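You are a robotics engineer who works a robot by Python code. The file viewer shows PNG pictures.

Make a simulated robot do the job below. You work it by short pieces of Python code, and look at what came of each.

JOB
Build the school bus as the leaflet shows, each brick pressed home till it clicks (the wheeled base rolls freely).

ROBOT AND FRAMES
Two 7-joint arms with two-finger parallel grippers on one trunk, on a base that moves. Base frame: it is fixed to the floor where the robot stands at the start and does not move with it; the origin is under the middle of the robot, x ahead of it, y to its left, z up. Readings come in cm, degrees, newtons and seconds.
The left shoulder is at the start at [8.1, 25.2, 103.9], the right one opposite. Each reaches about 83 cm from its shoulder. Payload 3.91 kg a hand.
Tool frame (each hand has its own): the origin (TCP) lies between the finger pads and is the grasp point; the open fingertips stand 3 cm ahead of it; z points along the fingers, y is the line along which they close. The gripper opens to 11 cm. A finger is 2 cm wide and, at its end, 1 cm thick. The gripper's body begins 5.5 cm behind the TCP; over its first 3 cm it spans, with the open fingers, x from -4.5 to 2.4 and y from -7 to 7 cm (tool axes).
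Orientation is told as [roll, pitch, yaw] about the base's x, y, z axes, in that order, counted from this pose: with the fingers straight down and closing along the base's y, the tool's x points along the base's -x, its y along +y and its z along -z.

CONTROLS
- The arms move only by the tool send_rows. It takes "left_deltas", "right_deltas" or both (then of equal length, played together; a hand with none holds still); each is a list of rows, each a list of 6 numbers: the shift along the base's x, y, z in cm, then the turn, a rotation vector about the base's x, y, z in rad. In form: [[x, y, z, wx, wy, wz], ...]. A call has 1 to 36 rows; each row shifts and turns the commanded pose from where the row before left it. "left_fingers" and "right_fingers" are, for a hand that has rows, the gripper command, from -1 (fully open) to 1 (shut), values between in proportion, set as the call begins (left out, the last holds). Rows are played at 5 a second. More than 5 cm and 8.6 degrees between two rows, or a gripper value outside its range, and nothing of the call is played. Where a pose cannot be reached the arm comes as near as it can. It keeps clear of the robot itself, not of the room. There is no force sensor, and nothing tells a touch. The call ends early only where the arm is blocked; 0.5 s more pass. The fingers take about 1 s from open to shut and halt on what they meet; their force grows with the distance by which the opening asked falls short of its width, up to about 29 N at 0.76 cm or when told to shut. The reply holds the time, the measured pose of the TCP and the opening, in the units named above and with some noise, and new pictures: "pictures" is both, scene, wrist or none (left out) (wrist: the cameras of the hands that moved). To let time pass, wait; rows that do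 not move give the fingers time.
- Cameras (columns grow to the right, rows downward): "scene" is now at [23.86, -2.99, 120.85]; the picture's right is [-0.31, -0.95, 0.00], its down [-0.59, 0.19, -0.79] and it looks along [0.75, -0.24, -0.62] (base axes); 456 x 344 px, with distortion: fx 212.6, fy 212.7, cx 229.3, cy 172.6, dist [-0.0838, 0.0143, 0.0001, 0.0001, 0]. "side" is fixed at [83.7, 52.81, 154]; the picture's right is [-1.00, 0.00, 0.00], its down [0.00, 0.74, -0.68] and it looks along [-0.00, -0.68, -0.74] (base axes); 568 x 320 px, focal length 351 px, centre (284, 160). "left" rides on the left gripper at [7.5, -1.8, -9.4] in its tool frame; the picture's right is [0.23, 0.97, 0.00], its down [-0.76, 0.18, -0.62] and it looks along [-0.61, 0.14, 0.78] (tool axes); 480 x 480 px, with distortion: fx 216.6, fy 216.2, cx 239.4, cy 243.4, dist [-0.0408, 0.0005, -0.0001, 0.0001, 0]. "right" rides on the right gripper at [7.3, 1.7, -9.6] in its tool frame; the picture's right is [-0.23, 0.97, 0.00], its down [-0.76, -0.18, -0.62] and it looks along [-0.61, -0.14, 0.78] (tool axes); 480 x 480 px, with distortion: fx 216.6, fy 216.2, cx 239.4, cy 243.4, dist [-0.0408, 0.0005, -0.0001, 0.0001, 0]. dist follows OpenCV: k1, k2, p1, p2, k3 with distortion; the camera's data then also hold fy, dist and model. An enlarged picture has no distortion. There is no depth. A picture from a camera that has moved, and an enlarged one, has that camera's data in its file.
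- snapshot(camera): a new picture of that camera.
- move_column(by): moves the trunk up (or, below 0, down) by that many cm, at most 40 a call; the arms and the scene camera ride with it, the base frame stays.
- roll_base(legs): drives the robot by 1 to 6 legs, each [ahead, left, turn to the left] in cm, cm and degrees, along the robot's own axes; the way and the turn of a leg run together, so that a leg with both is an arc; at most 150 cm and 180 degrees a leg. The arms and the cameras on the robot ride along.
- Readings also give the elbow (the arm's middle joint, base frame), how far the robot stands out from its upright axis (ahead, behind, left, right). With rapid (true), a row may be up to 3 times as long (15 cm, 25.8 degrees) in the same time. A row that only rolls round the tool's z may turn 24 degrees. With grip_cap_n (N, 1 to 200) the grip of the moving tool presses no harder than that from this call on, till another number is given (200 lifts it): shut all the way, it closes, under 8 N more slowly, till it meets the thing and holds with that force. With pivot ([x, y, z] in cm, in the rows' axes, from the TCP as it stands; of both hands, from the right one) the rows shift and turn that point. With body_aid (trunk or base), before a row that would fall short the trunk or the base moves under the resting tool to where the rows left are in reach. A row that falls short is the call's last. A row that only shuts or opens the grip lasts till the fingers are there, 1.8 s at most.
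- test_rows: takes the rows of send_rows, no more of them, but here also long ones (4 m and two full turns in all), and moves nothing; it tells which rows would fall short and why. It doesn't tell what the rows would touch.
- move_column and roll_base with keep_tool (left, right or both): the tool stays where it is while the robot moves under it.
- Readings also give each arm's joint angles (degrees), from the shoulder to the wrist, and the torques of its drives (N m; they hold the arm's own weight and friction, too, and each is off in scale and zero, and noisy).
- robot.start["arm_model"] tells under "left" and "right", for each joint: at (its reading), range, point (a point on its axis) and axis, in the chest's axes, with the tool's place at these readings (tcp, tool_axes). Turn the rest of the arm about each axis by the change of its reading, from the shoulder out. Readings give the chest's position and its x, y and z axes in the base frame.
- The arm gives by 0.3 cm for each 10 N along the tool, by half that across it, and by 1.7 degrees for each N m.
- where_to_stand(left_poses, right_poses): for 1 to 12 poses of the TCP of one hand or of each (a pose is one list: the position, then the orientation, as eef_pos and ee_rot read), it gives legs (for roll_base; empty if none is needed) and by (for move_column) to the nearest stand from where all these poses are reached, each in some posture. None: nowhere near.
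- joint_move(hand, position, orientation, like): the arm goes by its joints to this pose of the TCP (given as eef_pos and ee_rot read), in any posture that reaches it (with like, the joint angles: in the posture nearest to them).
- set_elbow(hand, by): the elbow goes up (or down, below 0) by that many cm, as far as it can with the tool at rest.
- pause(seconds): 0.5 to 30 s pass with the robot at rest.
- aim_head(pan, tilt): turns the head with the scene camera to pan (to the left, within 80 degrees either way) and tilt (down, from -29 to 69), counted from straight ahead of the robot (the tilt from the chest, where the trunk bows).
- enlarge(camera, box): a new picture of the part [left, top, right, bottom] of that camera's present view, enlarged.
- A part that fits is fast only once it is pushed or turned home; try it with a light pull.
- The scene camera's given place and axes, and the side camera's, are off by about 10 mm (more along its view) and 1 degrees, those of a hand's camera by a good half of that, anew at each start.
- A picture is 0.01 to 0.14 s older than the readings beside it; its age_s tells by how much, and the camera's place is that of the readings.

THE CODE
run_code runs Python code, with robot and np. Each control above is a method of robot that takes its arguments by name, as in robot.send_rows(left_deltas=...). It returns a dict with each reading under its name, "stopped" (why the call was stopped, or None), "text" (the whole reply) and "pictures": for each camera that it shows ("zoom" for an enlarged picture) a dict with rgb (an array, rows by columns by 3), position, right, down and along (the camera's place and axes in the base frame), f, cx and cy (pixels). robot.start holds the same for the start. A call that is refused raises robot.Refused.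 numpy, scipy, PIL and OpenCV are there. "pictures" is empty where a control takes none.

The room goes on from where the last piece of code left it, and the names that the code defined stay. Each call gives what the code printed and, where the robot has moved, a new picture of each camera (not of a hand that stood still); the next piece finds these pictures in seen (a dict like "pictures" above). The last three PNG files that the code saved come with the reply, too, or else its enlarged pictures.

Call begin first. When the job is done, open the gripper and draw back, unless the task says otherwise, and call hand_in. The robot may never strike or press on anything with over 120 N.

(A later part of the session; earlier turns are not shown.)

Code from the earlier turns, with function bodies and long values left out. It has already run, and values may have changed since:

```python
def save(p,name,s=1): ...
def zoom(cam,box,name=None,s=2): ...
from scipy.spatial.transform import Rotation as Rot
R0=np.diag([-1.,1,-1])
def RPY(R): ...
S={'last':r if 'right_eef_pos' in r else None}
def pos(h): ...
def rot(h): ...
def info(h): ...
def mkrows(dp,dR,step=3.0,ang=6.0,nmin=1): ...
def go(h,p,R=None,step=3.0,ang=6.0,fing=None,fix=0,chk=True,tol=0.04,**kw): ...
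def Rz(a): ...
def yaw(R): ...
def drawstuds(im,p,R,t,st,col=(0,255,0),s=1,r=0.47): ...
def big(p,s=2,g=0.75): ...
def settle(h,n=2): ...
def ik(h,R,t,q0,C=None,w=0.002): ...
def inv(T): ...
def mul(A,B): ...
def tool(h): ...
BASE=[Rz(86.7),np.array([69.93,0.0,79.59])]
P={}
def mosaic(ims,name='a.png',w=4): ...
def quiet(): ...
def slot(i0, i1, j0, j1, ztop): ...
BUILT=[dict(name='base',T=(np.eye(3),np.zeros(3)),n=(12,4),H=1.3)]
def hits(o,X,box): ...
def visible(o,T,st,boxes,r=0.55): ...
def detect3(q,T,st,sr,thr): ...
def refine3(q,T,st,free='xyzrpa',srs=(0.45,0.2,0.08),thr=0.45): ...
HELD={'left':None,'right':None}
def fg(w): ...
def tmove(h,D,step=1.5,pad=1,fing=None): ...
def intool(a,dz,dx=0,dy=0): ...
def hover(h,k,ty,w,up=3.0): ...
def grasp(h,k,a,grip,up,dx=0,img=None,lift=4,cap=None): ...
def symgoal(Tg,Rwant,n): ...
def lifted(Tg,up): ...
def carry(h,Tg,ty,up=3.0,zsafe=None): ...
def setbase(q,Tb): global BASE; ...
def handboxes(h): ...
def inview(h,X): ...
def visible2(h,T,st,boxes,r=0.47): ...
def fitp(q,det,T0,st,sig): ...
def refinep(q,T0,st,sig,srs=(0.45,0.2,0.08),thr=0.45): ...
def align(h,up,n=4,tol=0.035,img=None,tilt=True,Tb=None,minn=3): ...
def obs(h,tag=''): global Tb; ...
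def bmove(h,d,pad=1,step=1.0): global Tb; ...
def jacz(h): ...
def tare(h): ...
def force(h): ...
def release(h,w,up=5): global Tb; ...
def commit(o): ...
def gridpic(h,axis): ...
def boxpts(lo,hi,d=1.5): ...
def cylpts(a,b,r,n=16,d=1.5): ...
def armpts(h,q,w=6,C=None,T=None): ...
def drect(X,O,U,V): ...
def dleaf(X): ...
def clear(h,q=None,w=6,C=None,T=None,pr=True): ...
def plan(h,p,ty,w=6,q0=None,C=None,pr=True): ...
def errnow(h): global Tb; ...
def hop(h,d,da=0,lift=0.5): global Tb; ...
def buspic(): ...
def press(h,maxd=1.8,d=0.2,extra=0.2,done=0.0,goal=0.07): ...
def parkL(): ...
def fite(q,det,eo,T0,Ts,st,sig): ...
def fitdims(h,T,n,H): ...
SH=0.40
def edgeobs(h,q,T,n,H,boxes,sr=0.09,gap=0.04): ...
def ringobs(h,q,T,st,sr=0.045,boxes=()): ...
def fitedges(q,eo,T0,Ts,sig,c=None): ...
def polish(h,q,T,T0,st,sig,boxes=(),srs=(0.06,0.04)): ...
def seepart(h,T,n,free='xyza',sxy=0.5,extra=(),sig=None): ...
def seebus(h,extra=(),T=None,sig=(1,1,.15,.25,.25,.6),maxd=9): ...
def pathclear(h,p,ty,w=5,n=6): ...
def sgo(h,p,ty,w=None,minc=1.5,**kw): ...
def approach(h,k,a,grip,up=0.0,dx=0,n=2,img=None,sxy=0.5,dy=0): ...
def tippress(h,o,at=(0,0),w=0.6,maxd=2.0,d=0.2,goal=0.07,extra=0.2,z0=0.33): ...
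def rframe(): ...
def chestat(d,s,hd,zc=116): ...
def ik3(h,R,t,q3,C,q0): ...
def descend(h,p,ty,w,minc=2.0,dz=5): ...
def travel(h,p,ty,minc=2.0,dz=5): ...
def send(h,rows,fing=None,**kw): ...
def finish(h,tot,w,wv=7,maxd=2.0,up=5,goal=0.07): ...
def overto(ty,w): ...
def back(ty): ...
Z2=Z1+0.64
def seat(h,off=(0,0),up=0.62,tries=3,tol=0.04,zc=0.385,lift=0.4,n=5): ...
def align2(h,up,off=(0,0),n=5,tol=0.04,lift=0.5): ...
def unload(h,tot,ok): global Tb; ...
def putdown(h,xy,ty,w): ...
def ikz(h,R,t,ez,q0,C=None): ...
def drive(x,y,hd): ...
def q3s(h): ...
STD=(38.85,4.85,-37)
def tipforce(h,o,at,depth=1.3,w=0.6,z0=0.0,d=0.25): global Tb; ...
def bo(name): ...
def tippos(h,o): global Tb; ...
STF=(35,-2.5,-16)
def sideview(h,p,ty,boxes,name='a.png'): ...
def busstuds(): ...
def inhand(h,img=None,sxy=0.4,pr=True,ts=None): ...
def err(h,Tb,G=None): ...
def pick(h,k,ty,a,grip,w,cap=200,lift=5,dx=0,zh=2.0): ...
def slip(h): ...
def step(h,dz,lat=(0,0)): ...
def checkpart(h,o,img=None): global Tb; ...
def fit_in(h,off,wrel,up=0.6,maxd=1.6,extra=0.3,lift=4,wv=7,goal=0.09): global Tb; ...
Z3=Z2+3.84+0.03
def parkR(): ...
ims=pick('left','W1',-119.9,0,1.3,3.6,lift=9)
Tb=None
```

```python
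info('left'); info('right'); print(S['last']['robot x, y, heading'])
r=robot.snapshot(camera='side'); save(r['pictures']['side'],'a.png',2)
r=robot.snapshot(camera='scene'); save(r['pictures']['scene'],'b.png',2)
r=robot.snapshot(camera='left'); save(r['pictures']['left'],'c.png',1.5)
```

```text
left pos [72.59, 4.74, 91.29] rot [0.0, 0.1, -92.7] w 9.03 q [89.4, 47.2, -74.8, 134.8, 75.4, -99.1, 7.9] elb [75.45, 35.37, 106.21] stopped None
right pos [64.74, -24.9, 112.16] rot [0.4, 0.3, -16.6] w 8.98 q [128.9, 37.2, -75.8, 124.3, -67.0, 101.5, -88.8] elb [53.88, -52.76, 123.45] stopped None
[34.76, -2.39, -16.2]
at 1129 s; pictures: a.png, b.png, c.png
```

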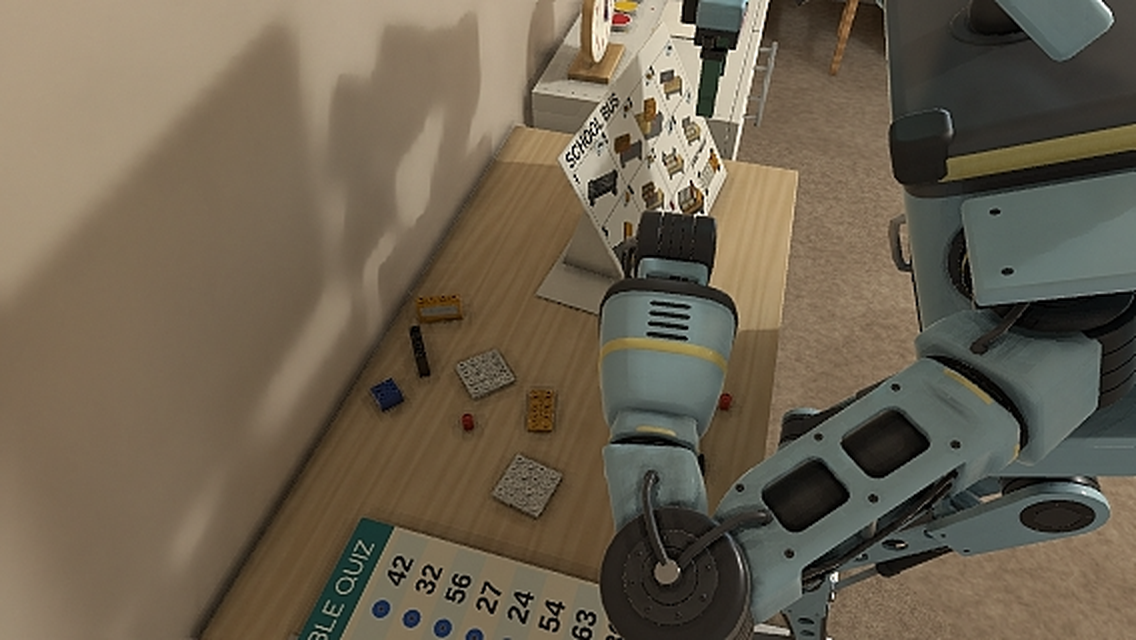

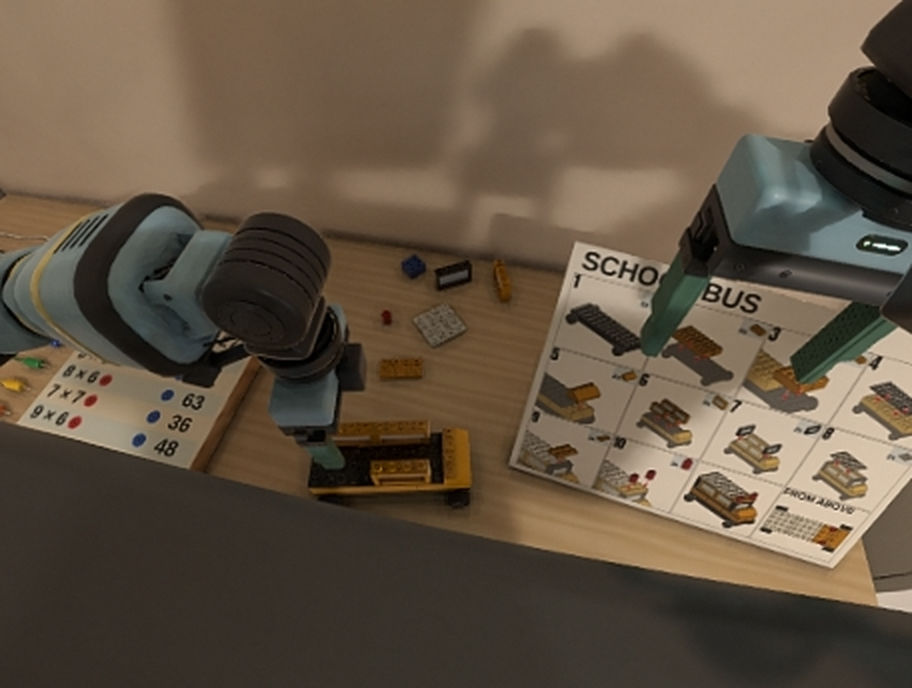

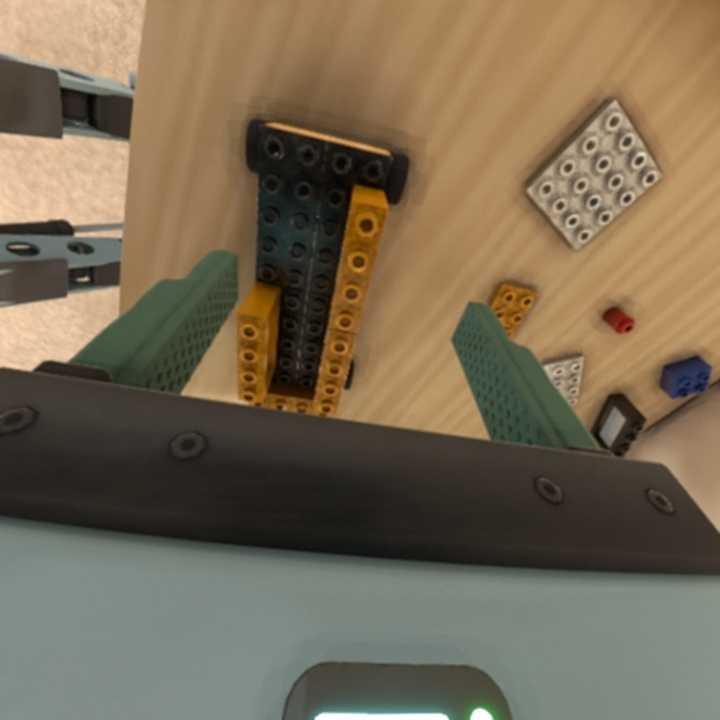

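```python
S['minleaf']=1.8; S['minwall']=0.8
o=bo('W1'); Tb=mul(inv(tool('left')),BASE)
tipforce('left',o,(0.8,0),depth=1.2,w=0.1)
tipforce('left',o,(-1.2,0),depth=1.2,w=0.1)
bmove('left',[2.5,0,3.5]); send('left',[[0]*6]*3,fg(7)); Tb=None
ims=[]; checkpart('left',o,ims); checkpart('left',bo('W3'),ims); checkpart('left',bo('W4'),ims); mosaic(ims)
```

```text
tip W1 [ 0.84 -0.03] -0N:0.16 3N:0.01 9N:0.00 14N:0.00 18N:-0.00 26N:-0.01 28N:-0.01
  tip W1 [-1.16  0.06] 1N:0.08 5N:0.00 15N:-0.00 17N:0.00 22N:-0.00 28N:-0.00 32N:-0.01
  check W1 bus 32/34 e0.013 part 4 e0.005 [ 0.017 -0.015  0.035] [ 0.003 -0.371 -0.083] BASE [70.062 -0.116] 87.5
  check W3 bus 32/34 e0.011 part 4 e0.004 [-0.064  0.04  -0.08 ] [-0.009  0.197  0.021] BASE [70.05 -0.11] 87.46
  check W4 bus 34/35 e0.012 part 3 e0.004 [-0.048  0.011 -0.054] [-0.015 -0.069 -0.069] BASE [70.047 -0.118] 87.43
at 1147 s; pictures: scene, left, side, a.png
```

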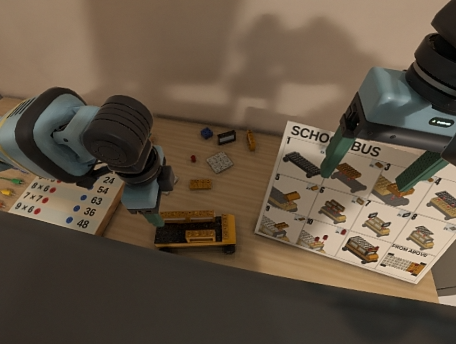

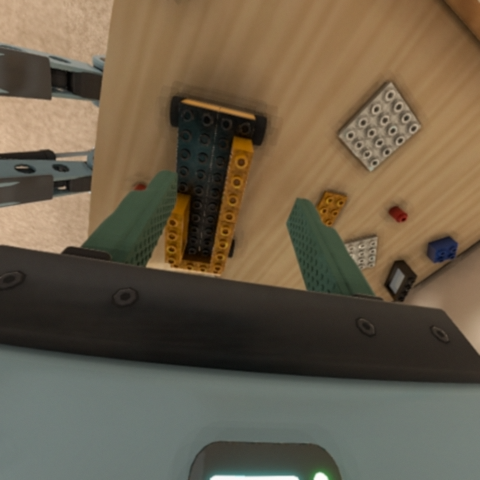

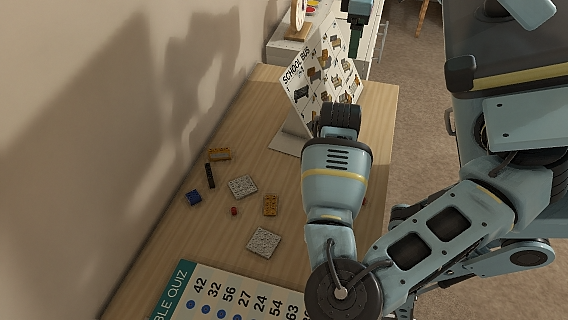

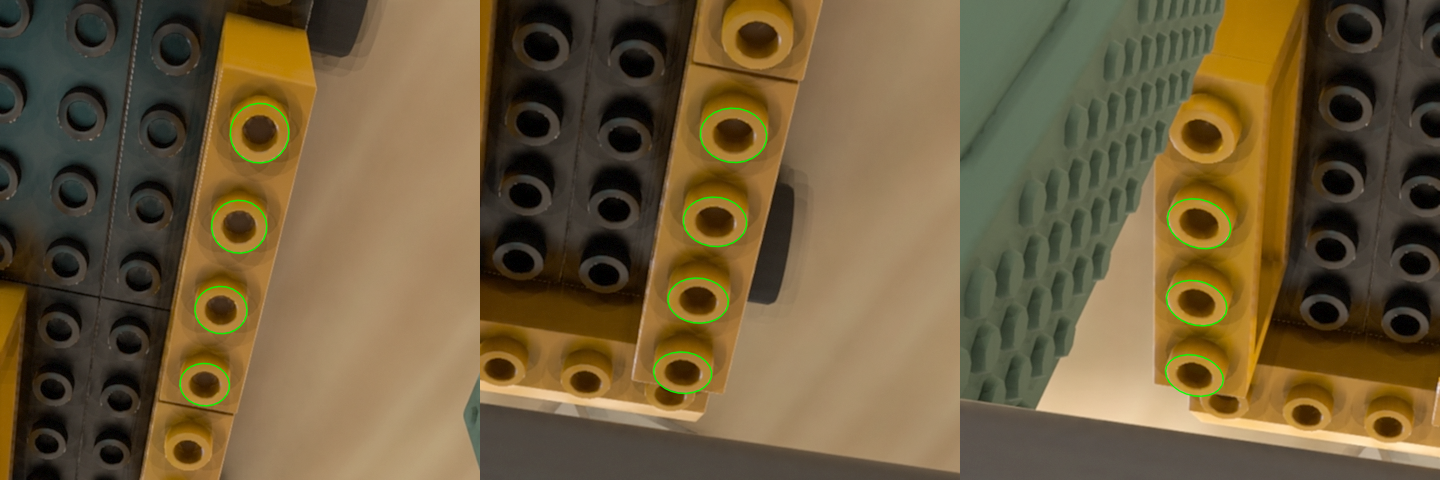

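```python
h='left'
travel(h,[74,16,99],-60,dz=8)
drive(*STD); q3s('left'); q3s('right'); clear('left'); clear('right')
def leanR(ty,lean,side=0):
    # lean>0: wrist toward tool +x (camera side)
    return Rz(ty)@Rot.from_euler('y',-lean,degrees=True).as_matrix()@Rot.from_euler('x',side,degrees=True).as_matrix()@R0
print(np.round(leanR(0,12)[:,2],2), RPY(leanR(5,12)))
t=P['W2']['t']
for lean,dx in [(0,0),(0,1.5),(8,1),(12,0),(12,1)]:
    R=leanR(5.3,lean); p=t+Rz(5.3)@[-dx,0,-1.7]-R[:,2]*3
    print(lean,dx,end=' '); plan(h,np.round(p,1),np.round(RPY(R),1),4)
t=P['KW2']['t']
for ty,lean,w in [(16.4,0,8),(16.4,10,8),(16.4,15,8),(-73.6,0,4)]:
    R=leanR(ty,lean); p=t+[0,0,-1.7]-R[:,2]*3
    print(lean,end=' '); plan(h,np.round(p,1),np.round(RPY(R),1),w)
quiet()
```

```text
travel min clear [27.283 35.434 25.58 ] [93.4, 71.8, -61.7, 141.2, 92.4, -100.1, 24.8] 6.95
at [38.69, 4.7, -37.1] [41.8, 2.46, 116.81]
[82.  8. 99.] [  93.   72.  -62.  141.   92. -100.   25.] [ 87.  38. 113.]
[ 59. -27. 112.] [129.  37. -76. 124. -67. 102. -89.] [ 39. -49. 124.]
  clear leaf 24.9 body wall 26.5 body table 28.5 body [  93.   72.  -62.  141.   92. -100.   25.]
  clear leaf 19.2 fing wall 38.9 wrist table 35.1 upper [129.  37. -76. 124. -67. 102. -89.]
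[ 0.21  0.   -0.98] [ -0. -12.   5.]
0 0 [101.5 -18.5  81.6] [0.  0.  5.3] ik err 0.0  clear leaf 10.0 cam wall 0.8 wrist table 11.1 body [ 93.  17. -74.  49.  69. -84.  73.]
0 1.5 [100.  -18.7  81.6] [0.  0.  5.3] ik err 0.0  clear leaf 8.7 cam wall 2.2 wrist table 11.1 body [ 92.  18. -74.  54.  68. -85.  76.]
8 1 [100.1 -18.7  81.5] [ 0.  -8.   5.3] ik err 0.0  clear leaf 8.0 cam wall 3.4 body table 10.6 body [ 91.  20. -74.  61.  59. -84.  82.]
12 0 [100.9 -18.6  81.5] [  0.  -12.    5.3] ik err 0.0  clear leaf 7.9 wrist wall 3.1 body table 10.3 body [ 91.  20. -75.  62.  55. -84.  84.]
12 1 [ 99.9 -18.7  81.5] [  0.  -12.    5.3] ik err 0.0  clear leaf 7.0 wrist wall 4.0 body table 10.3 body [ 90.  20. -74.  64.  55. -85.  85.]
0 [103.4 -10.4  81.6] [ 0.   0.  16.4] ik err 0.0  clear leaf 13.5 cam wall 1.4 wrist table 11.1 body [ 89.  32. -70.  65.  68. -86.  84.]
10 [102.9 -10.5  81.5] [  0.  -10.   16.4] ik err 0.0  clear leaf 12.0 cam wall 2.8 body table 10.5 body [ 87.  32. -70.  73.  57. -87.  92.]
15 [102.7 -10.6  81.5] [  0.  -15.   16.4] ik err 0.0  clear leaf 11.5 cam wall 2.9 fing table 10.1 body [ 86.  32. -71.  76.  51. -88.  95.]
0 [103.4 -10.4  81.6] [  0.    0.  -73.6] ik err 0.0  clear leaf 16.8 wrist wall 0.6 body table 11.1 body [ 92.  32. -77.  65.  72. -83.  -5.]
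at 1152 s; pictures: scene, right, left, side
```

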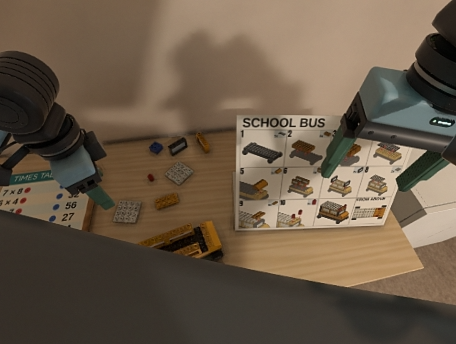

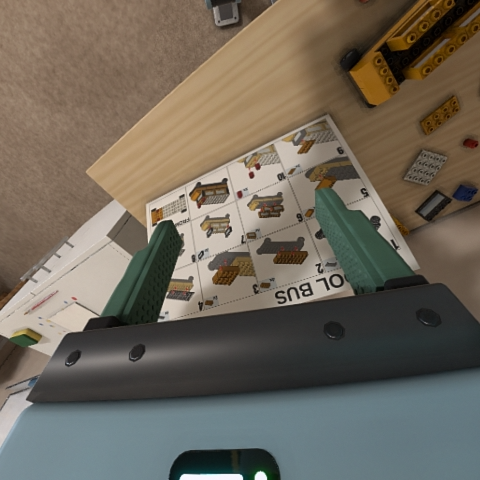

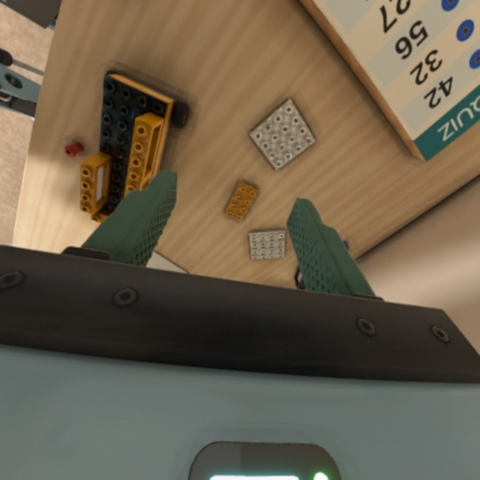

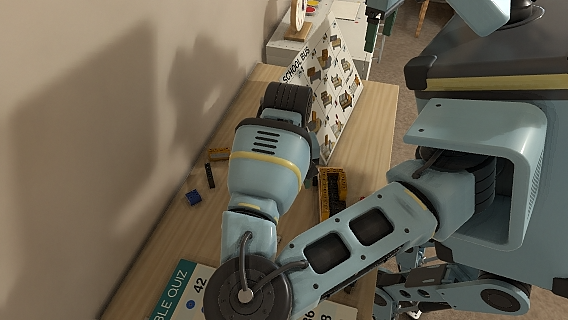

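```python
def pathclearR(h,p,R,w=5,n=6):
    q=np.array(S['last'][h+'_joint angles']); p0=pos(h); Ra=rot(h); rv=Rot.from_matrix(R@Ra.T).as_rotvec(); m=[]
    for s in np.linspace(0,1,n+1)[1:]:
        q,e=ik(h,Rot.from_rotvec(rv*s).as_matrix()@Ra,p0+(np.array(p)-p0)*s,q); m.append(clear(h,q,w,pr=False))
    return np.min(m,0)
def lgo(h,p,R,minc=2.0,dz=8,step=2.0):
    p=np.array(p,float); p0=pos(h); Ra=rot(h); rv=Rot.from_matrix(R@Ra.T).as_rotvec(); n=int(max(np.ceil(np.linalg.norm(p-p0)/dz),np.ceil(np.linalg.norm(rv)/0.5),1)); m=[]
    for i in range(1,n+1):
        pi=p0+(p-p0)*i/n; Ri=Rot.from_rotvec(rv*i/n).as_matrix()@Ra; w=S['last'][h+'_grip_width']
        c=pathclearR(h,pi,Ri,w)
        if c[0]<minc or c[1]<minc-0.2: raise RuntimeError(f'clearance {c}')
        go(h,pi,Ri,step=step); m.append(clear(h,w=w,pr=False))
    print('  lgo min clear',np.round(np.min(m,0),1),S['last'][h+'_joint angles'],S['last'][h+'_grip_width'])
def lsee(h,k,img=None,sxy=0.5):
    """measure the part; keep it in the frame of the present tool readings"""
    p=P[k]; T=mul(inv(tool(h)),(Rz(p['yaw']),p['t']))
    T,st,det,e,q=seepart(h,T,p['n'],sxy=sxy)
    if len(det)<min(3,len(st)) or e>0.02: raise RuntimeError(f'poor fit {len(det)} {e}')
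    W=mul(q['T'],T); print(' ',k,len(det),round(e,3),W[1],round(yaw(W[0]),1)); p['t'][:2]=W[1][:2]; p['yaw']=yaw(W[0])
    if img is not None: im=big(q,1); drawstuds(im,q,*T,st); img.append(im)
    return W
def lpose(k,a,lean,dx,tipz):
    p=P[k]; ty=(p['yaw']-a+90)%180-90; R=leanR(ty,lean); return p['t']+Rz(ty)@[-dx,0,tipz]-R[:,2]*3,R
h='left'; send(h,[[0]*6]*2,fg(4.2))
lgo(h,[90,-4,96],leanR(-20,5))
p,R=lpose('W2',0,9,0.8,6); lgo(h,p,R); settle(h,2); ims=[]; lsee(h,'W2',ims)
p,R=lpose('W2',0,9,0.8,1.5); lgo(h,p,R); settle(h,2); lsee(h,'W2',ims); mosaic(ims); clear(h,w=4.2)
```

```text
lgo min clear [12.4 17.5 25.1] [93.9, 50.0, -66.5, 116.6, 76.3, -101.3, 78.7] 4.23
  lgo min clear [ 4.1  3.3 18.1] [96.2, 21.5, -71.1, 66.8, 60.7, -93.3, 83.7] 4.23
  W2 4 0.005 [101.47  -18.746  80.182] 5.2
  lgo min clear [ 6.6  3.3 13.9] [93.8, 21.3, -73.7, 64.8, 60.0, -88.2, 83.5] 4.23
  W2 4 0.004 [101.541 -18.666  80.25 ] 5.2
  clear leaf 6.7 cam wall 3.3 body table 13.9 body [ 94.  21. -74.  65.  60. -88.  84.]
at 1163 s; pictures: scene, left, side, a.png
```

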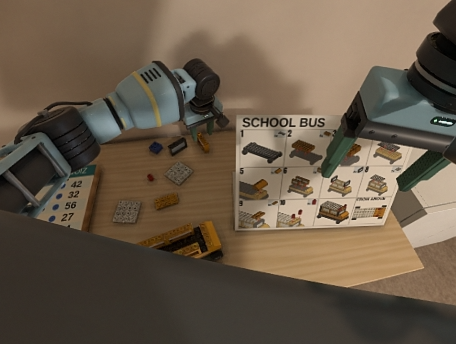

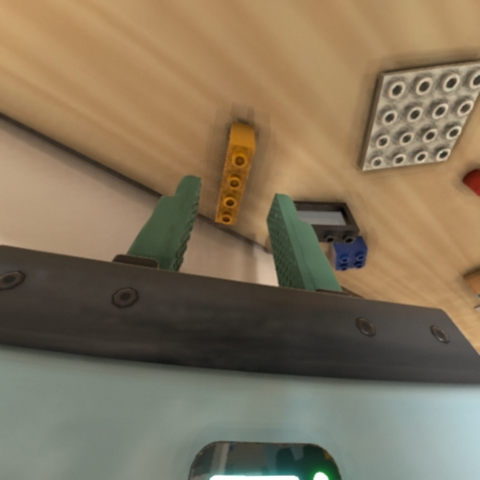

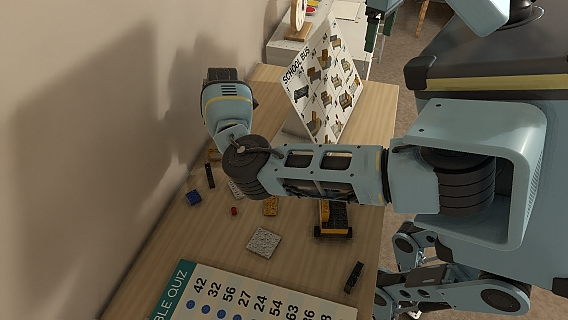

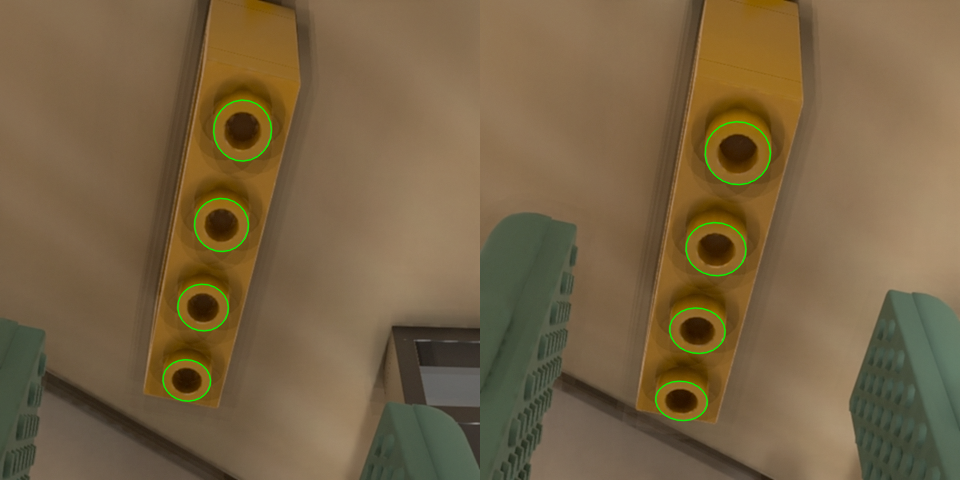

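```python
def lgrab(h,k,a,lean,dx,tipz=-1.8,lift=3,cap=200):
    p,R=lpose(k,a,lean,dx,tipz); go(h,p,R,step=1.0); settle(h,1); ims=[]
    for it in range(3):
        T=mul(inv(tool(h)),(Rz(P[k]['yaw']),P[k]['t'])); T,st,det,e,q=seepart(h,T,P[k]['n'],sxy=0.3)
        print('  in tool',len(det),round(e,3),T[1])
        if len(det)<2 or e>0.02: raise RuntimeError('poor')
        if abs(T[1][1])<0.07 or it==2: break
        send(h,[list(rot(h)@[0,T[1][1],0])+[0,0,0],[0]*6])
    send(h,[[0]*6]*3,1,grip_cap_n=cap); print('  width',S['last'][h+'_grip_width'])
    send(h,mkrows([0,0,lift],np.zeros(3),1.5)+[[0]*6])
    T,st,det,e,q=seepart(h,T,P[k]['n'],sxy=0.3,free='xyzar'); print('  held',len(det),round(e,3),T[1],Rot.from_matrix(mul(tool(h),T)[0]).as_euler('xyz',degrees=True))
    HELD[h]=dict(name=k,n=P[k]['n'],H=P[k]['H'],T=T,lean=lean); im=big(q,1); drawstuds(im,q,*T,st); ims.append(im); return ims
ims=lgrab(h,'W2',0,9,0.8); mosaic(ims)
for xy,ty in [((94,-16.5),-10),((94,-16.5),-20),((93,-17),-20),((95,-17),-10)]:
    plan(h,[*xy,81.6],ty,4.2); plan(h,[*xy,90],ty,4.2); plan(h,[xy[0]-1.3,xy[1],81.6],np.round(RPY(leanR(ty,9))),4.2)
```

```text
in tool 4 0.004 [-1.067  0.147  1.3  ]
  in tool 4 0.004 [-0.992  0.019  1.191]
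  width 1.44
  held 3 0.005 [-0.983 -0.043  1.177] [-0.408 -0.013  5.222]
[94, -16.5, 81.6] -10 ik err 0.0  clear leaf 3.1 cam wall 8.4 wrist table 11.0 body [ 88.  26. -73.  76.  66. -89.  74.]
[94, -16.5, 90] -10 ik err 0.0  clear leaf 2.1 cam wall 8.3 wrist table 19.4 body [ 94.  27. -70.  82.  70. -97.  77.]
[92.7, -16.5, 81.6] [  0.  -9. -10.] ik err 0.0  clear leaf 1.3 cam wall 11.4 body table 10.6 body [ 87.  28. -76.  85.  57. -87.  83.]
[94, -16.5, 81.6] -20 ik err 0.0  clear leaf 4.0 cam wall 8.4 wrist table 11.0 body [ 88.  26. -74.  76.  66. -88.  64.]
[94, -16.5, 90] -20 ik err 0.0  clear leaf 3.8 cam wall 8.3 wrist table 19.4 body [ 95.  28. -70.  82.  71. -97.  67.]
[92.7, -16.5, 81.6] [  0.  -9. -20.] ik err 0.0  clear leaf 3.0 cam wall 11.5 body table 10.6 body [ 88.  29. -77.  86.  58. -85.  73.]
[93, -17, 81.6] -20 ik err 0.0  clear leaf 3.0 cam wall 9.2 wrist table 11.0 body [ 88.  25. -74.  77.  66. -88.  66.]
[93, -17, 90] -20 ik err 0.0  clear leaf 3.0 cam wall 9.1 wrist table 19.4 body [ 95.  27. -71.  83.  71. -97.  69.]
[91.7, -17, 81.6] [  0.  -9. -20.] ik err 0.0  clear leaf 2.2 cam wall 12.4 body table 10.6 body [ 88.  28. -78.  87.  58. -86.  75.]
[95, -17, 81.6] -10 ik err 0.0  clear leaf 3.8 cam wall 7.4 wrist table 11.0 body [ 88.  24. -73.  73.  66. -88.  72.]
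[95, -17, 90] -10 ik err 0.0  clear leaf 2.1 cam wall 7.3 wrist table 19.4 body [ 95.  26. -69.  78.  70. -97.  75.]
[93.7, -17, 81.6] [  0.  -9. -10.] ik err 0.0  clear leaf 1.9 cam wall 10.3 body table 10.6 body [ 88.  27. -76.  82.  57. -87.  81.]
at 1167 s; pictures: scene, left, side, a.png
```

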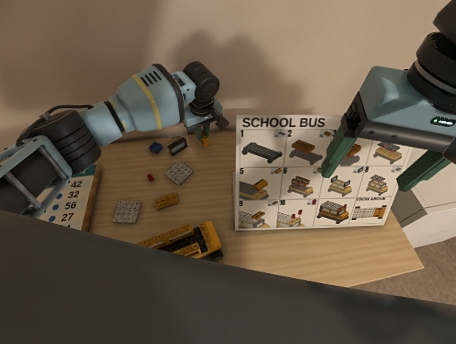

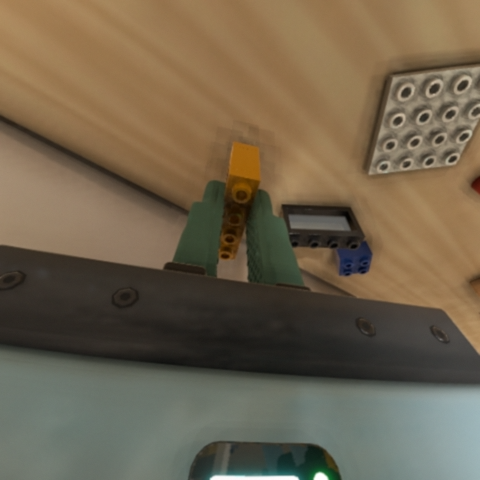

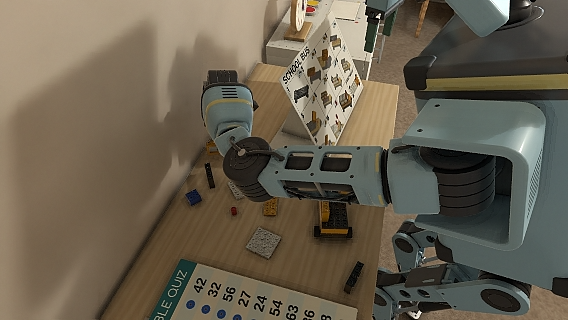

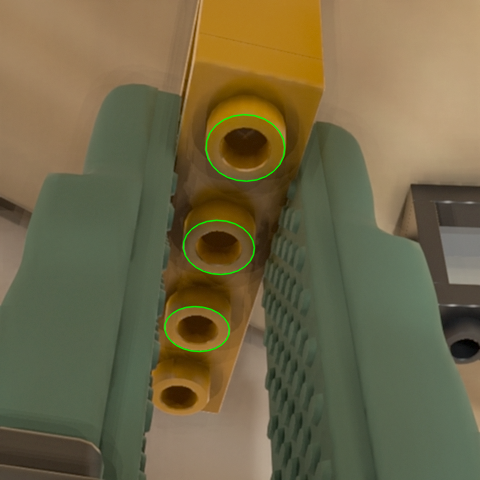

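```python
def lput(h,xy,ty,w):
    o=HELD[h]; k=o['name']; R=leanR(ty,o['lean']); tcp=np.r_[xy,P[k]['t'][2]]-R@o['T'][1]; zt=tcp[2]
    lgo(h,[tcp[0],tcp[1],max(pos(h)[2],zt+2.5)],R); go(h,tcp+[0,0,1.0],R,step=1.5); settle(h,1); tare(h)
    zs=[]
    for i in range(3): zs.append(pos(h)[2]+0.3*i); send(h,[[0,0,-0.3,0,0,0],[0]*6]) if i<2 else None
    left=np.mean(zs)-0.6-zt
    send(h,[[0,0,-(left+0.08)/2,0,0,0]]*2+[[0]*6]); print('  down F',round(force(h)),pos(h)[2]-zt)
    W=mul(tool(h),o['T']); send(h,[[0]*6]*3,fg(w)); HELD[h]=None
    P[k]['t'][:2]=W[1][:2]; P[k]['yaw']=yaw(W[0])
    send(h,mkrows([0,0,4.0],np.zeros(3),1.0)+[[0]*6])
lput(h,(97.3,-16.3),-15,4.2)
ims=[]; lsee(h,'W2',ims)
p,R=lpose('W2',0,0,0,2.0); lgo(h,p,R); settle(h,1); lsee(h,'W2',ims)
up=2.0+1.3+SH-0.2
approach(h,'W2',0,1.3,up=up,n=1); grasp(h,'W2',0,1.3,up,img=ims,lift=5,cap=200); mosaic(ims)
```

```text
lgo min clear [ 4.2  8.5 13.3] [90.8, 29.4, -75.4, 82.3, 60.8, -87.1, 72.7] 1.44
  down F 1 -0.10897526412446723
  W2 4 0.004 [ 97.328 -16.429  80.185] -15.0
  lgo min clear [ 5.   5.3 14.9] [92.1, 25.8, -71.5, 71.5, 68.3, -90.9, 64.3] 4.25
  W2 4 0.005 [ 97.321 -16.489  80.235] -14.9
  W2 4 off [0.064 0.065 0.402] [-0.098  0.204 -0.051] 0.005
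  W2 4 off [ 0.001 -0.082 -0.074] [ 0.001 -0.    -0.04 ] 0.004
  W2 4 off [-0.06   0.048  0.258] [-0.097 -0.298 -0.123] 0.005
  W2 4 off [ 0.02  -0.044  0.059] [ 0.003  0.006 -0.06 ] 0.004
  width 1.48
  held 3 51 [ 0.037 -0.043  1.309] ang [-0.164  0.498  0.035] 0.006 w 1.48
at 1179 s; pictures: scene, left, side, a.png
```

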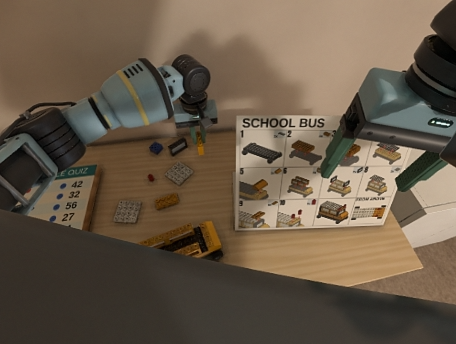

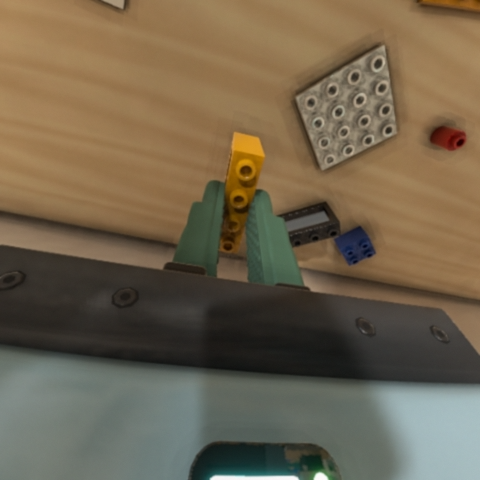

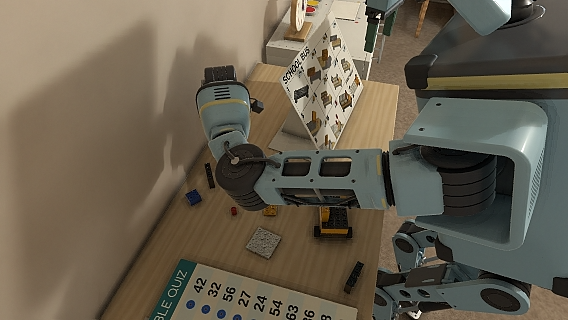

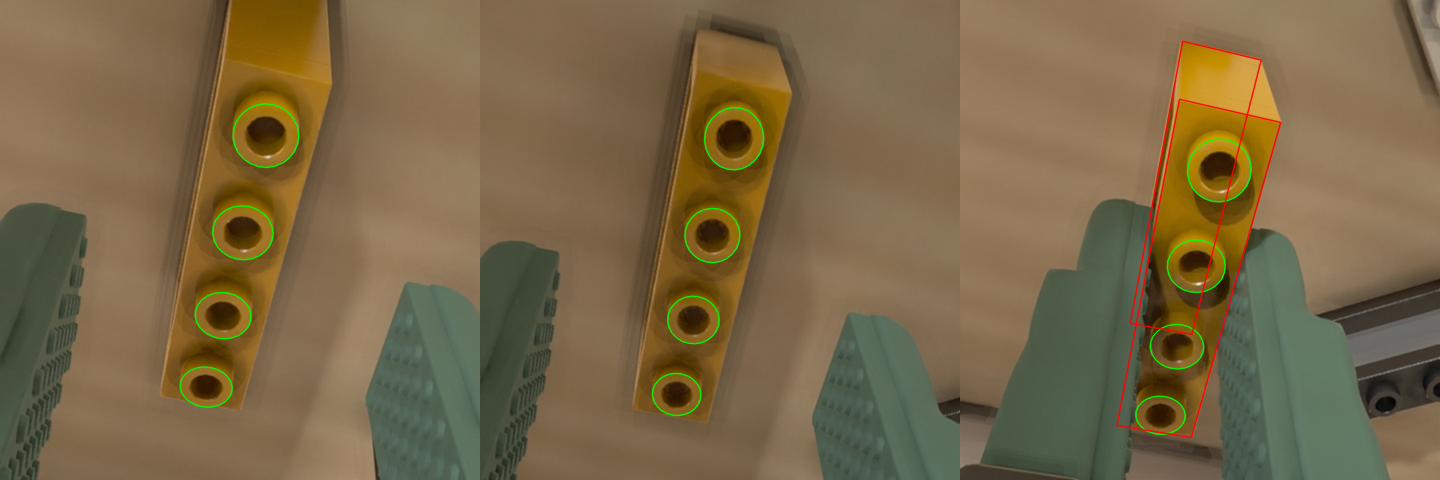

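```python
HELD[h]['frozen']=True
travel(h,[92,-6,95],-35,dz=8); travel(h,[82,8,99],-80,dz=8)
drive(STF[0],STF[1],-37); drive(*STF); q3s(h)
print(plan(h,BASE[1]+BASE[0]@[4.8,2.4,7.7],-92.4,2)[0])
travel(h,[70,8,98],-92.4,dz=8)
carry(h,slot(1,4,0,0,Z3),-92.4,up=5.0); Tb=None; print(errnow(h)); setbase(S['q'],Tb); print(align2(h,4.6,(0.25,0),n=2,tol=0.06)); ims=[buspic()]; inhand(h,ims); mosaic(ims)
```

```text
travel min clear [ 8.953  9.029 20.068] [95.3, 46.1, -67.3, 106.2, 79.3, -101.4, 58.5] 1.48
  travel min clear [14.535 17.588 25.829] [93.0, 70.8, -61.5, 140.9, 91.6, -100.6, 26.1] 1.48
at [35.27, -2.14, -37.2] [38.06, -4.75, 116.74]
at [35.09, -2.56, -15.4] [38.8, -3.43, 116.72]
[74. 17. 99.] [  93.   71.  -62.  141.   92. -101.   26.] [ 68.  47. 112.]
[67.864  4.785 87.29 ] -92.4 ik err 0.0  clear leaf 19.6 fing wall 39.0 body table 16.7 body [ 84.  44. -81. 140.  66. -98.  15.]
(np.float64(19.56446551394985), np.float64(38.997119160025875), np.float64(16.740224603789514))
  travel min clear [25.59  37.251 27.606] [98.5, 50.7, -69.5, 142.9, 90.3, -103.1, 13.4] 1.48
(array([-0.137, -0.016,  4.9  ]), array([ 0.78 , -0.431,  0.086]))
  align it1 n12 [0.259 0.021 4.674] [ 0.764 -0.446 -0.014]
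(array([0.259, 0.021, 4.674]), array([ 0.764, -0.446, -0.014]))
  held 3 59 [ 0.056 -0.046  1.262] ang [-0.009  0.713  0.287] 0.008 w 1.48
at 1193 s; pictures: scene, right, left, side, a.png
```

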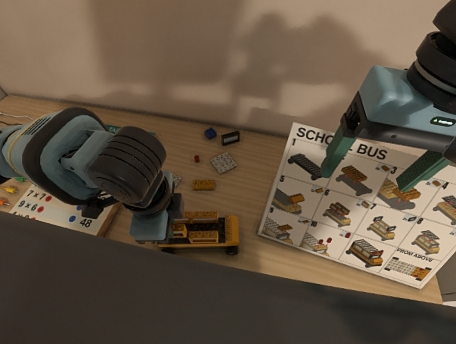

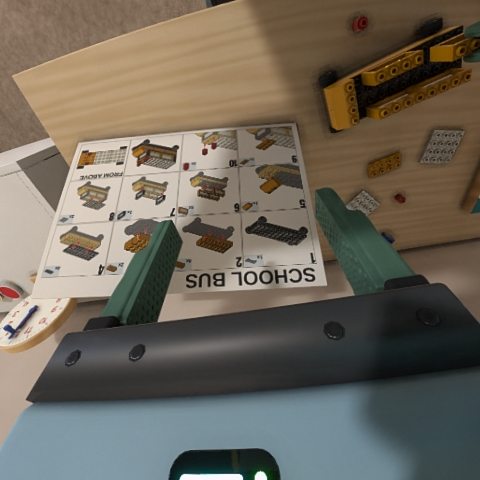

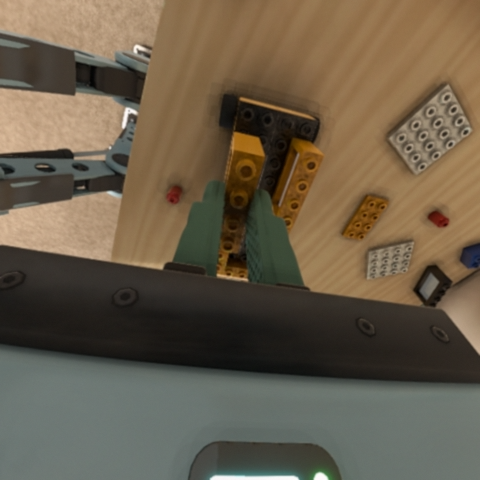

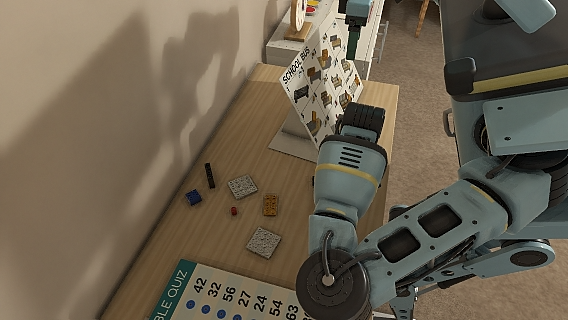

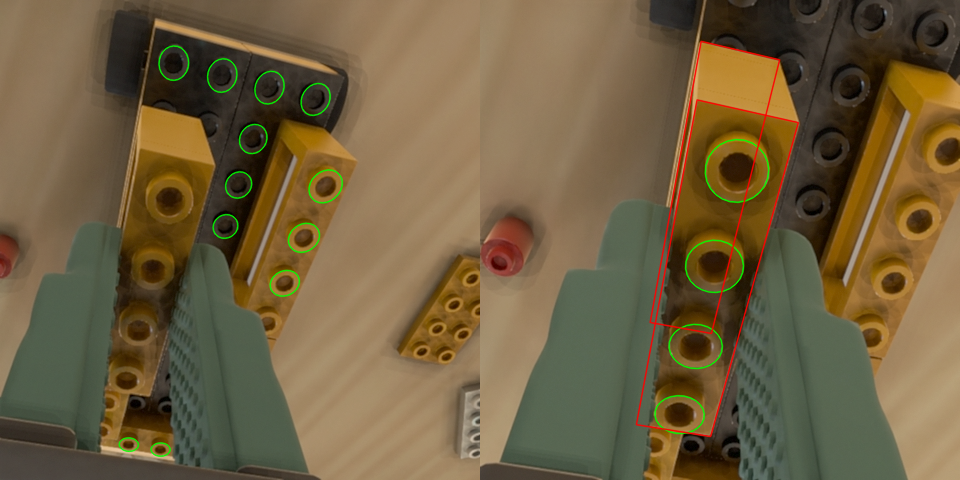

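```python
def level(h,thr=0.35):
    global Tb
    dp,da=errnow(h)
    if np.abs(da[:2]).max()>thr:
        rv=BASE[0]@np.radians([-da[0],-da[1],0]); send(h,[[0,0,0,*rv],[0]*6,[0]*6]); Tb=None; dp,da=errnow(h); setbase(S['q'],Tb)
    print('  level',dp,da); return dp,da
level(h); align2(h,4.6,(0.25,0),n=2,tol=0.07)
bmove(h,[0,0,-1.5]); print(errnow(h)); bmove(h,[0,0,-1.9]); print(errnow(h))
align2(h,0.9,(0.1,0),n=2,tol=0.06)
o=fit_in(h,(0.02,0),3.2,maxd=1.7,extra=0.4)
```

```text
level [ 0.234 -0.011  4.666] [-0.203 -0.135  0.363]
  align it0 n11 [ 0.243 -0.006  4.677] [-0.21  -0.076  0.287]
(array([ 0.257, -0.009,  3.178]), array([-0.171, -0.177,  0.356]))
(array([0.251, 0.033, 1.178]), array([-0.096, -0.133,  0.276]))
  align it2 n10 [ 0.142 -0.128  0.844] [-0.104 -0.126  0.3  ]
  align it1 n11 [0.008 0.036 0.632] [-0.129 -0.117  0.317]
  -0.15 hz1.26 F-0 n11 [0.01 0.03 0.53] [-0.2 -0.1  0.3]
  -0.15 hz1.26 F-0 n11 [ 0.05 -0.    0.44] [-0.2 -0.2  0.3]
  -0.15 hz1.26 F3 n10 [ 0.05 -0.01  0.4 ] [-0.3 -0.1  0.2]
  -0.15 hz1.26 F7 n10 [ 0.05 -0.    0.38] [-0.2 -0.1  0.2]
  not captured
  align it5 n11 [ 0.027 -0.047  0.503] [-0.157 -0.119  0.247]
  -0.15 hz1.26 F0 n9 [ 0.04 -0.    0.42] [-0.2 -0.1  0.3]
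  -0.15 hz1.26 F3 n10 [ 0.05 -0.    0.4 ] [-0.2 -0.1  0.3]
  -0.15 hz1.26 F6 n10 [ 0.05 -0.    0.37] [-0.3 -0.1  0.3]
  not captured
  align it3 n11 [0.06  0.024 0.648] [-0.133 -0.144 -0.232]
  -0.15 hz1.26 F-0 n11 [ 0.05 -0.    0.46] [-0.1 -0.1 -0.1]
  -0.15 hz1.26 F0 n11 [ 0.04 -0.01  0.39] [-0.2 -0.1 -0. ]
  -0.15 hz1.26 F5 n11 [ 0.05 -0.    0.4 ] [-0.2 -0.1  0. ]
  -0.15 hz1.26 F8 n10 [ 0.05 -0.    0.36] [-0.3 -0.  -0. ]
  not captured
NOT SEATED
at 1213 s; pictures: scene, left, side, 2625_zoom.png, 2627_zoom.png, 2628_zoom.png
```

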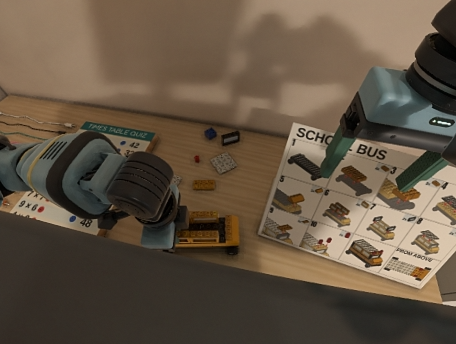

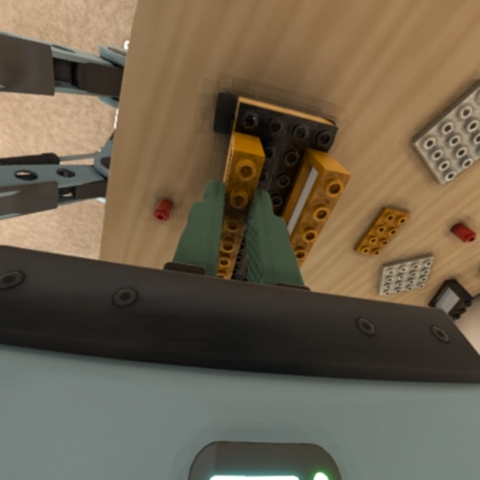

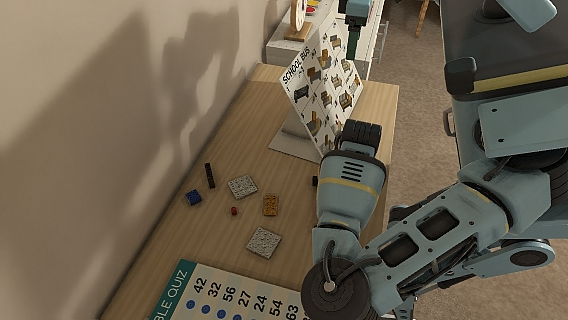

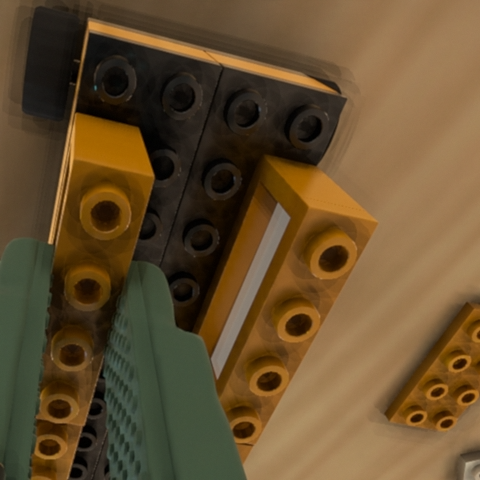

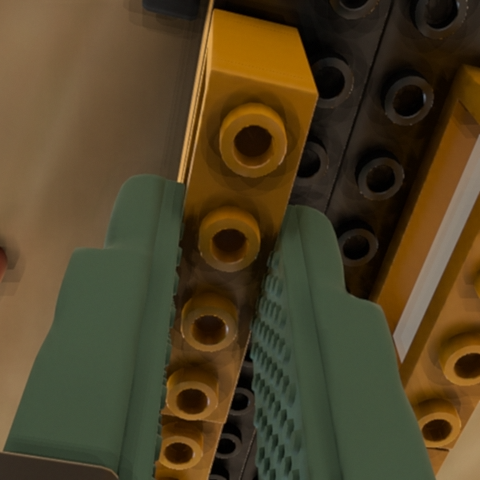

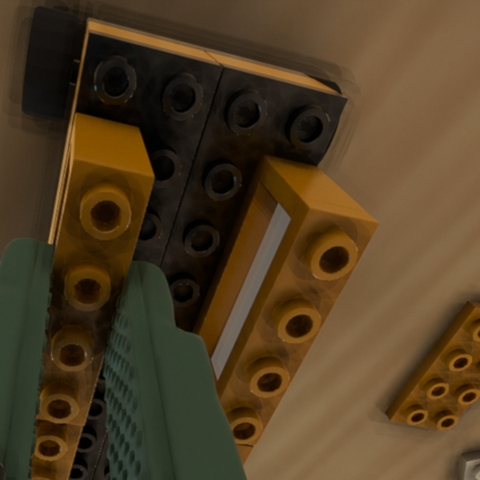

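```python
o=HELD[h]; T=o['T']; d=inv(Tb)[0].T@np.array([-0.045,0,-0.03]); o['T']=(T[0],T[1]+d); print(o['T'][1])
o=fit_in(h,(0.0,0),3.2,maxd=1.7,extra=0.4)
```

```text
[ 0.011 -0.046  1.292]
  align it5 n6 [-0.007  0.071  0.569] [-0.168 -0.275 -0.008]
  -0.15 hz1.29 F3 n6 [0.02 0.01 0.45] [-0.2 -0.2 -0.1]
  -0.15 hz1.29 F2 n6 [0.01 0.   0.41] [-0.2 -0.2 -0. ]
  -0.15 hz1.29 F6 n6 [0.01 0.   0.37] [-0.1 -0.2 -0.1]
  -0.20 hz1.29 F11 n6 [0.01 0.   0.33] [-0.2 -0.2 -0. ]
  -0.20 hz1.29 F11 n6 [0.01 0.01 0.16] [-0.2 -0.1 -0.1]
  -0.20 hz1.29 F14 n6 [0.01 0.01 0.06] [-0.3 -0.2 -0. ]
  -0.40 hz1.29 F22 n6 [0.01 0.01 0.06] [-0.3 -0.2 -0.1]
True 1.22
  unloaded F 5
  check W2 bus 17/23 e0.012 part 4 e0.007 [0.018 0.01  0.069] [-0.004 -0.639 -0.139] BASE [70.105  0.041] 86.54
committed W2
at 1226 s; pictures: scene, left, side, a.png
```

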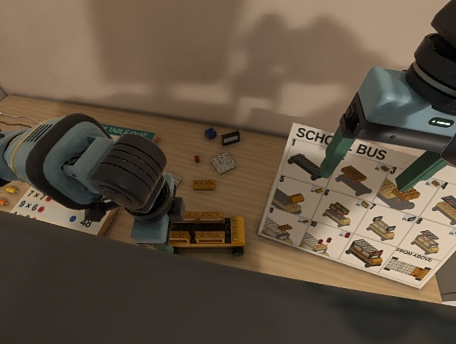

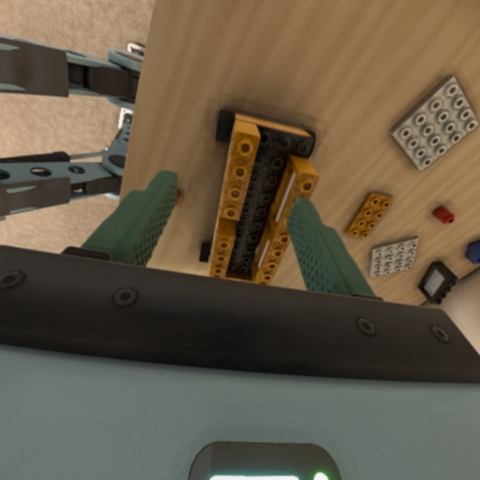

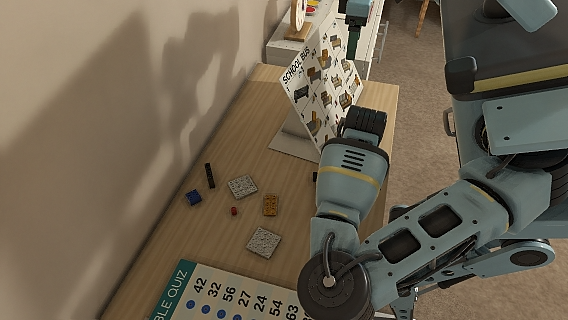

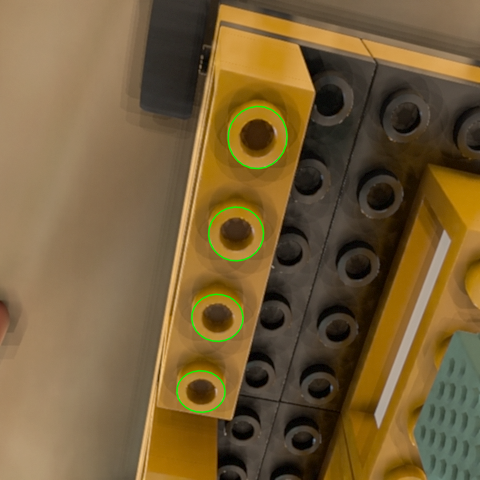

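```python
o=bo('W2'); Tb=mul(inv(tool('left')),BASE)
tipforce(h,o,(1.3,0),depth=1.0,w=0.1)
tipforce(h,o,(-1.6,0),depth=1.0,w=0.1)
tipforce(h,bo('W4'),(0,0),depth=1.0,w=0.1)
bmove(h,[4,0,4]); send(h,[[0]*6]*3,fg(9)); quiet()
print(BASE)
print(plan(h,[66,2,92],-3.5,9)[0], plan(h,[64,2,90],-3.5,9)[0])
```

```text
tip W2 [ 1.3  -0.08] 0N:0.21 1N:0.07 11N:0.06 14N:0.06 19N:0.06 25N:0.06
  tip W2 [-1.5   0.04] 2N:0.21 5N:0.06 11N:0.06 22N:0.05 24N:0.04 29N:0.05
  tip W4 [0.04 0.01] 2N:0.16 4N:0.06 10N:0.05 15N:0.05 21N:0.04 30N:0.04
[array([[ 0.06 , -0.998,  0.   ],
       [ 0.998,  0.06 ,  0.   ],
       [ 0.   ,  0.   ,  1.   ]]), array([70.105,  0.041, 79.59 ])]
[66, 2, 92] -3.5 ik err 0.0  clear leaf 15.2 fing wall 37.2 elbow table 20.4 elbow [  87.   36.  -75.  142.   74. -106.  113.]
[64, 2, 90] -3.5 ik err 0.0  clear leaf 15.1 fing wall 38.0 elbow table 17.1 elbow [  81.   34.  -75.  144.   69. -109.  114.]
(np.float64(15.162323800492521), np.float64(37.22732726202385), np.float64(20.415240883993974)) (np.float64(15.14493768924892), np.float64(38.0422731628141), np.float64(17.141763275771893))
at 1250 s; pictures: scene, left, side
```

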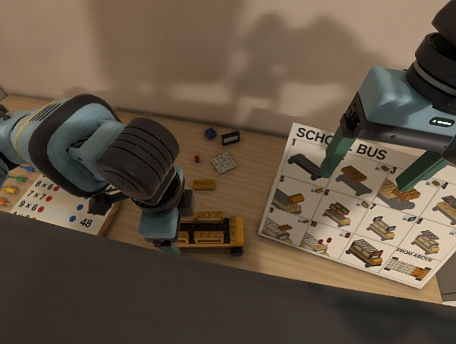

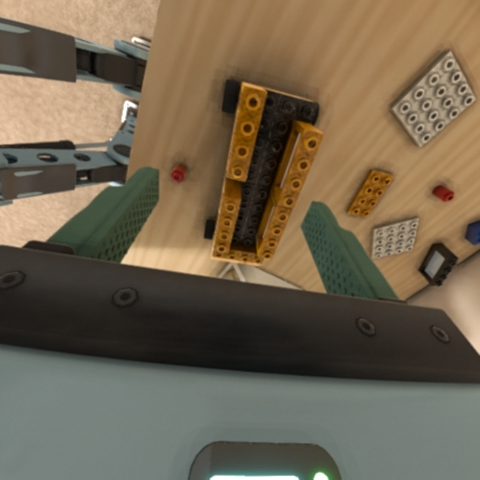

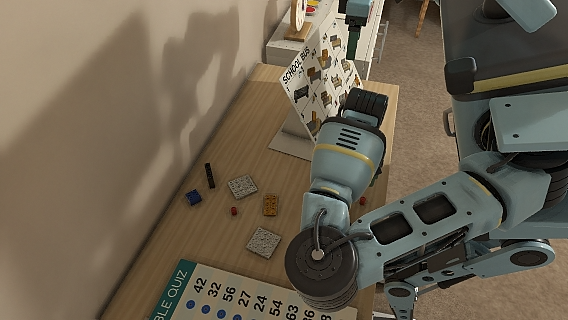

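```python
z=zoom('left',[160,70,360,270],'a.png',2)
z=zoom('scene',[150,180,260,270],'b.png',2)
ims=[]
for sh in (0,-1.6):
    T=mul(inv(tool(h)),(BASE[0],BASE[1]+BASE[0]@[sh,0,0])); T,st,det,e,q=seebus(h,T=T); print(sh,len(det),len(st),e,mul(q['T'],T)[1],yaw(mul(q['T'],T)[0])); im=big(q,1.5); drawstuds(im,q,*T,st,s=1.5); ims.append(im)
mosaic(ims,'c.png')
```

```text
0 23 31 0.010982672365096154 [70.117  0.263 79.653] 86.59498224159836
-1.6 28 31 0.011052741730384799 [70.017 -1.336 79.645] 86.57840612625616
at 1250 s; pictures: a.png, b.png, c.png
```

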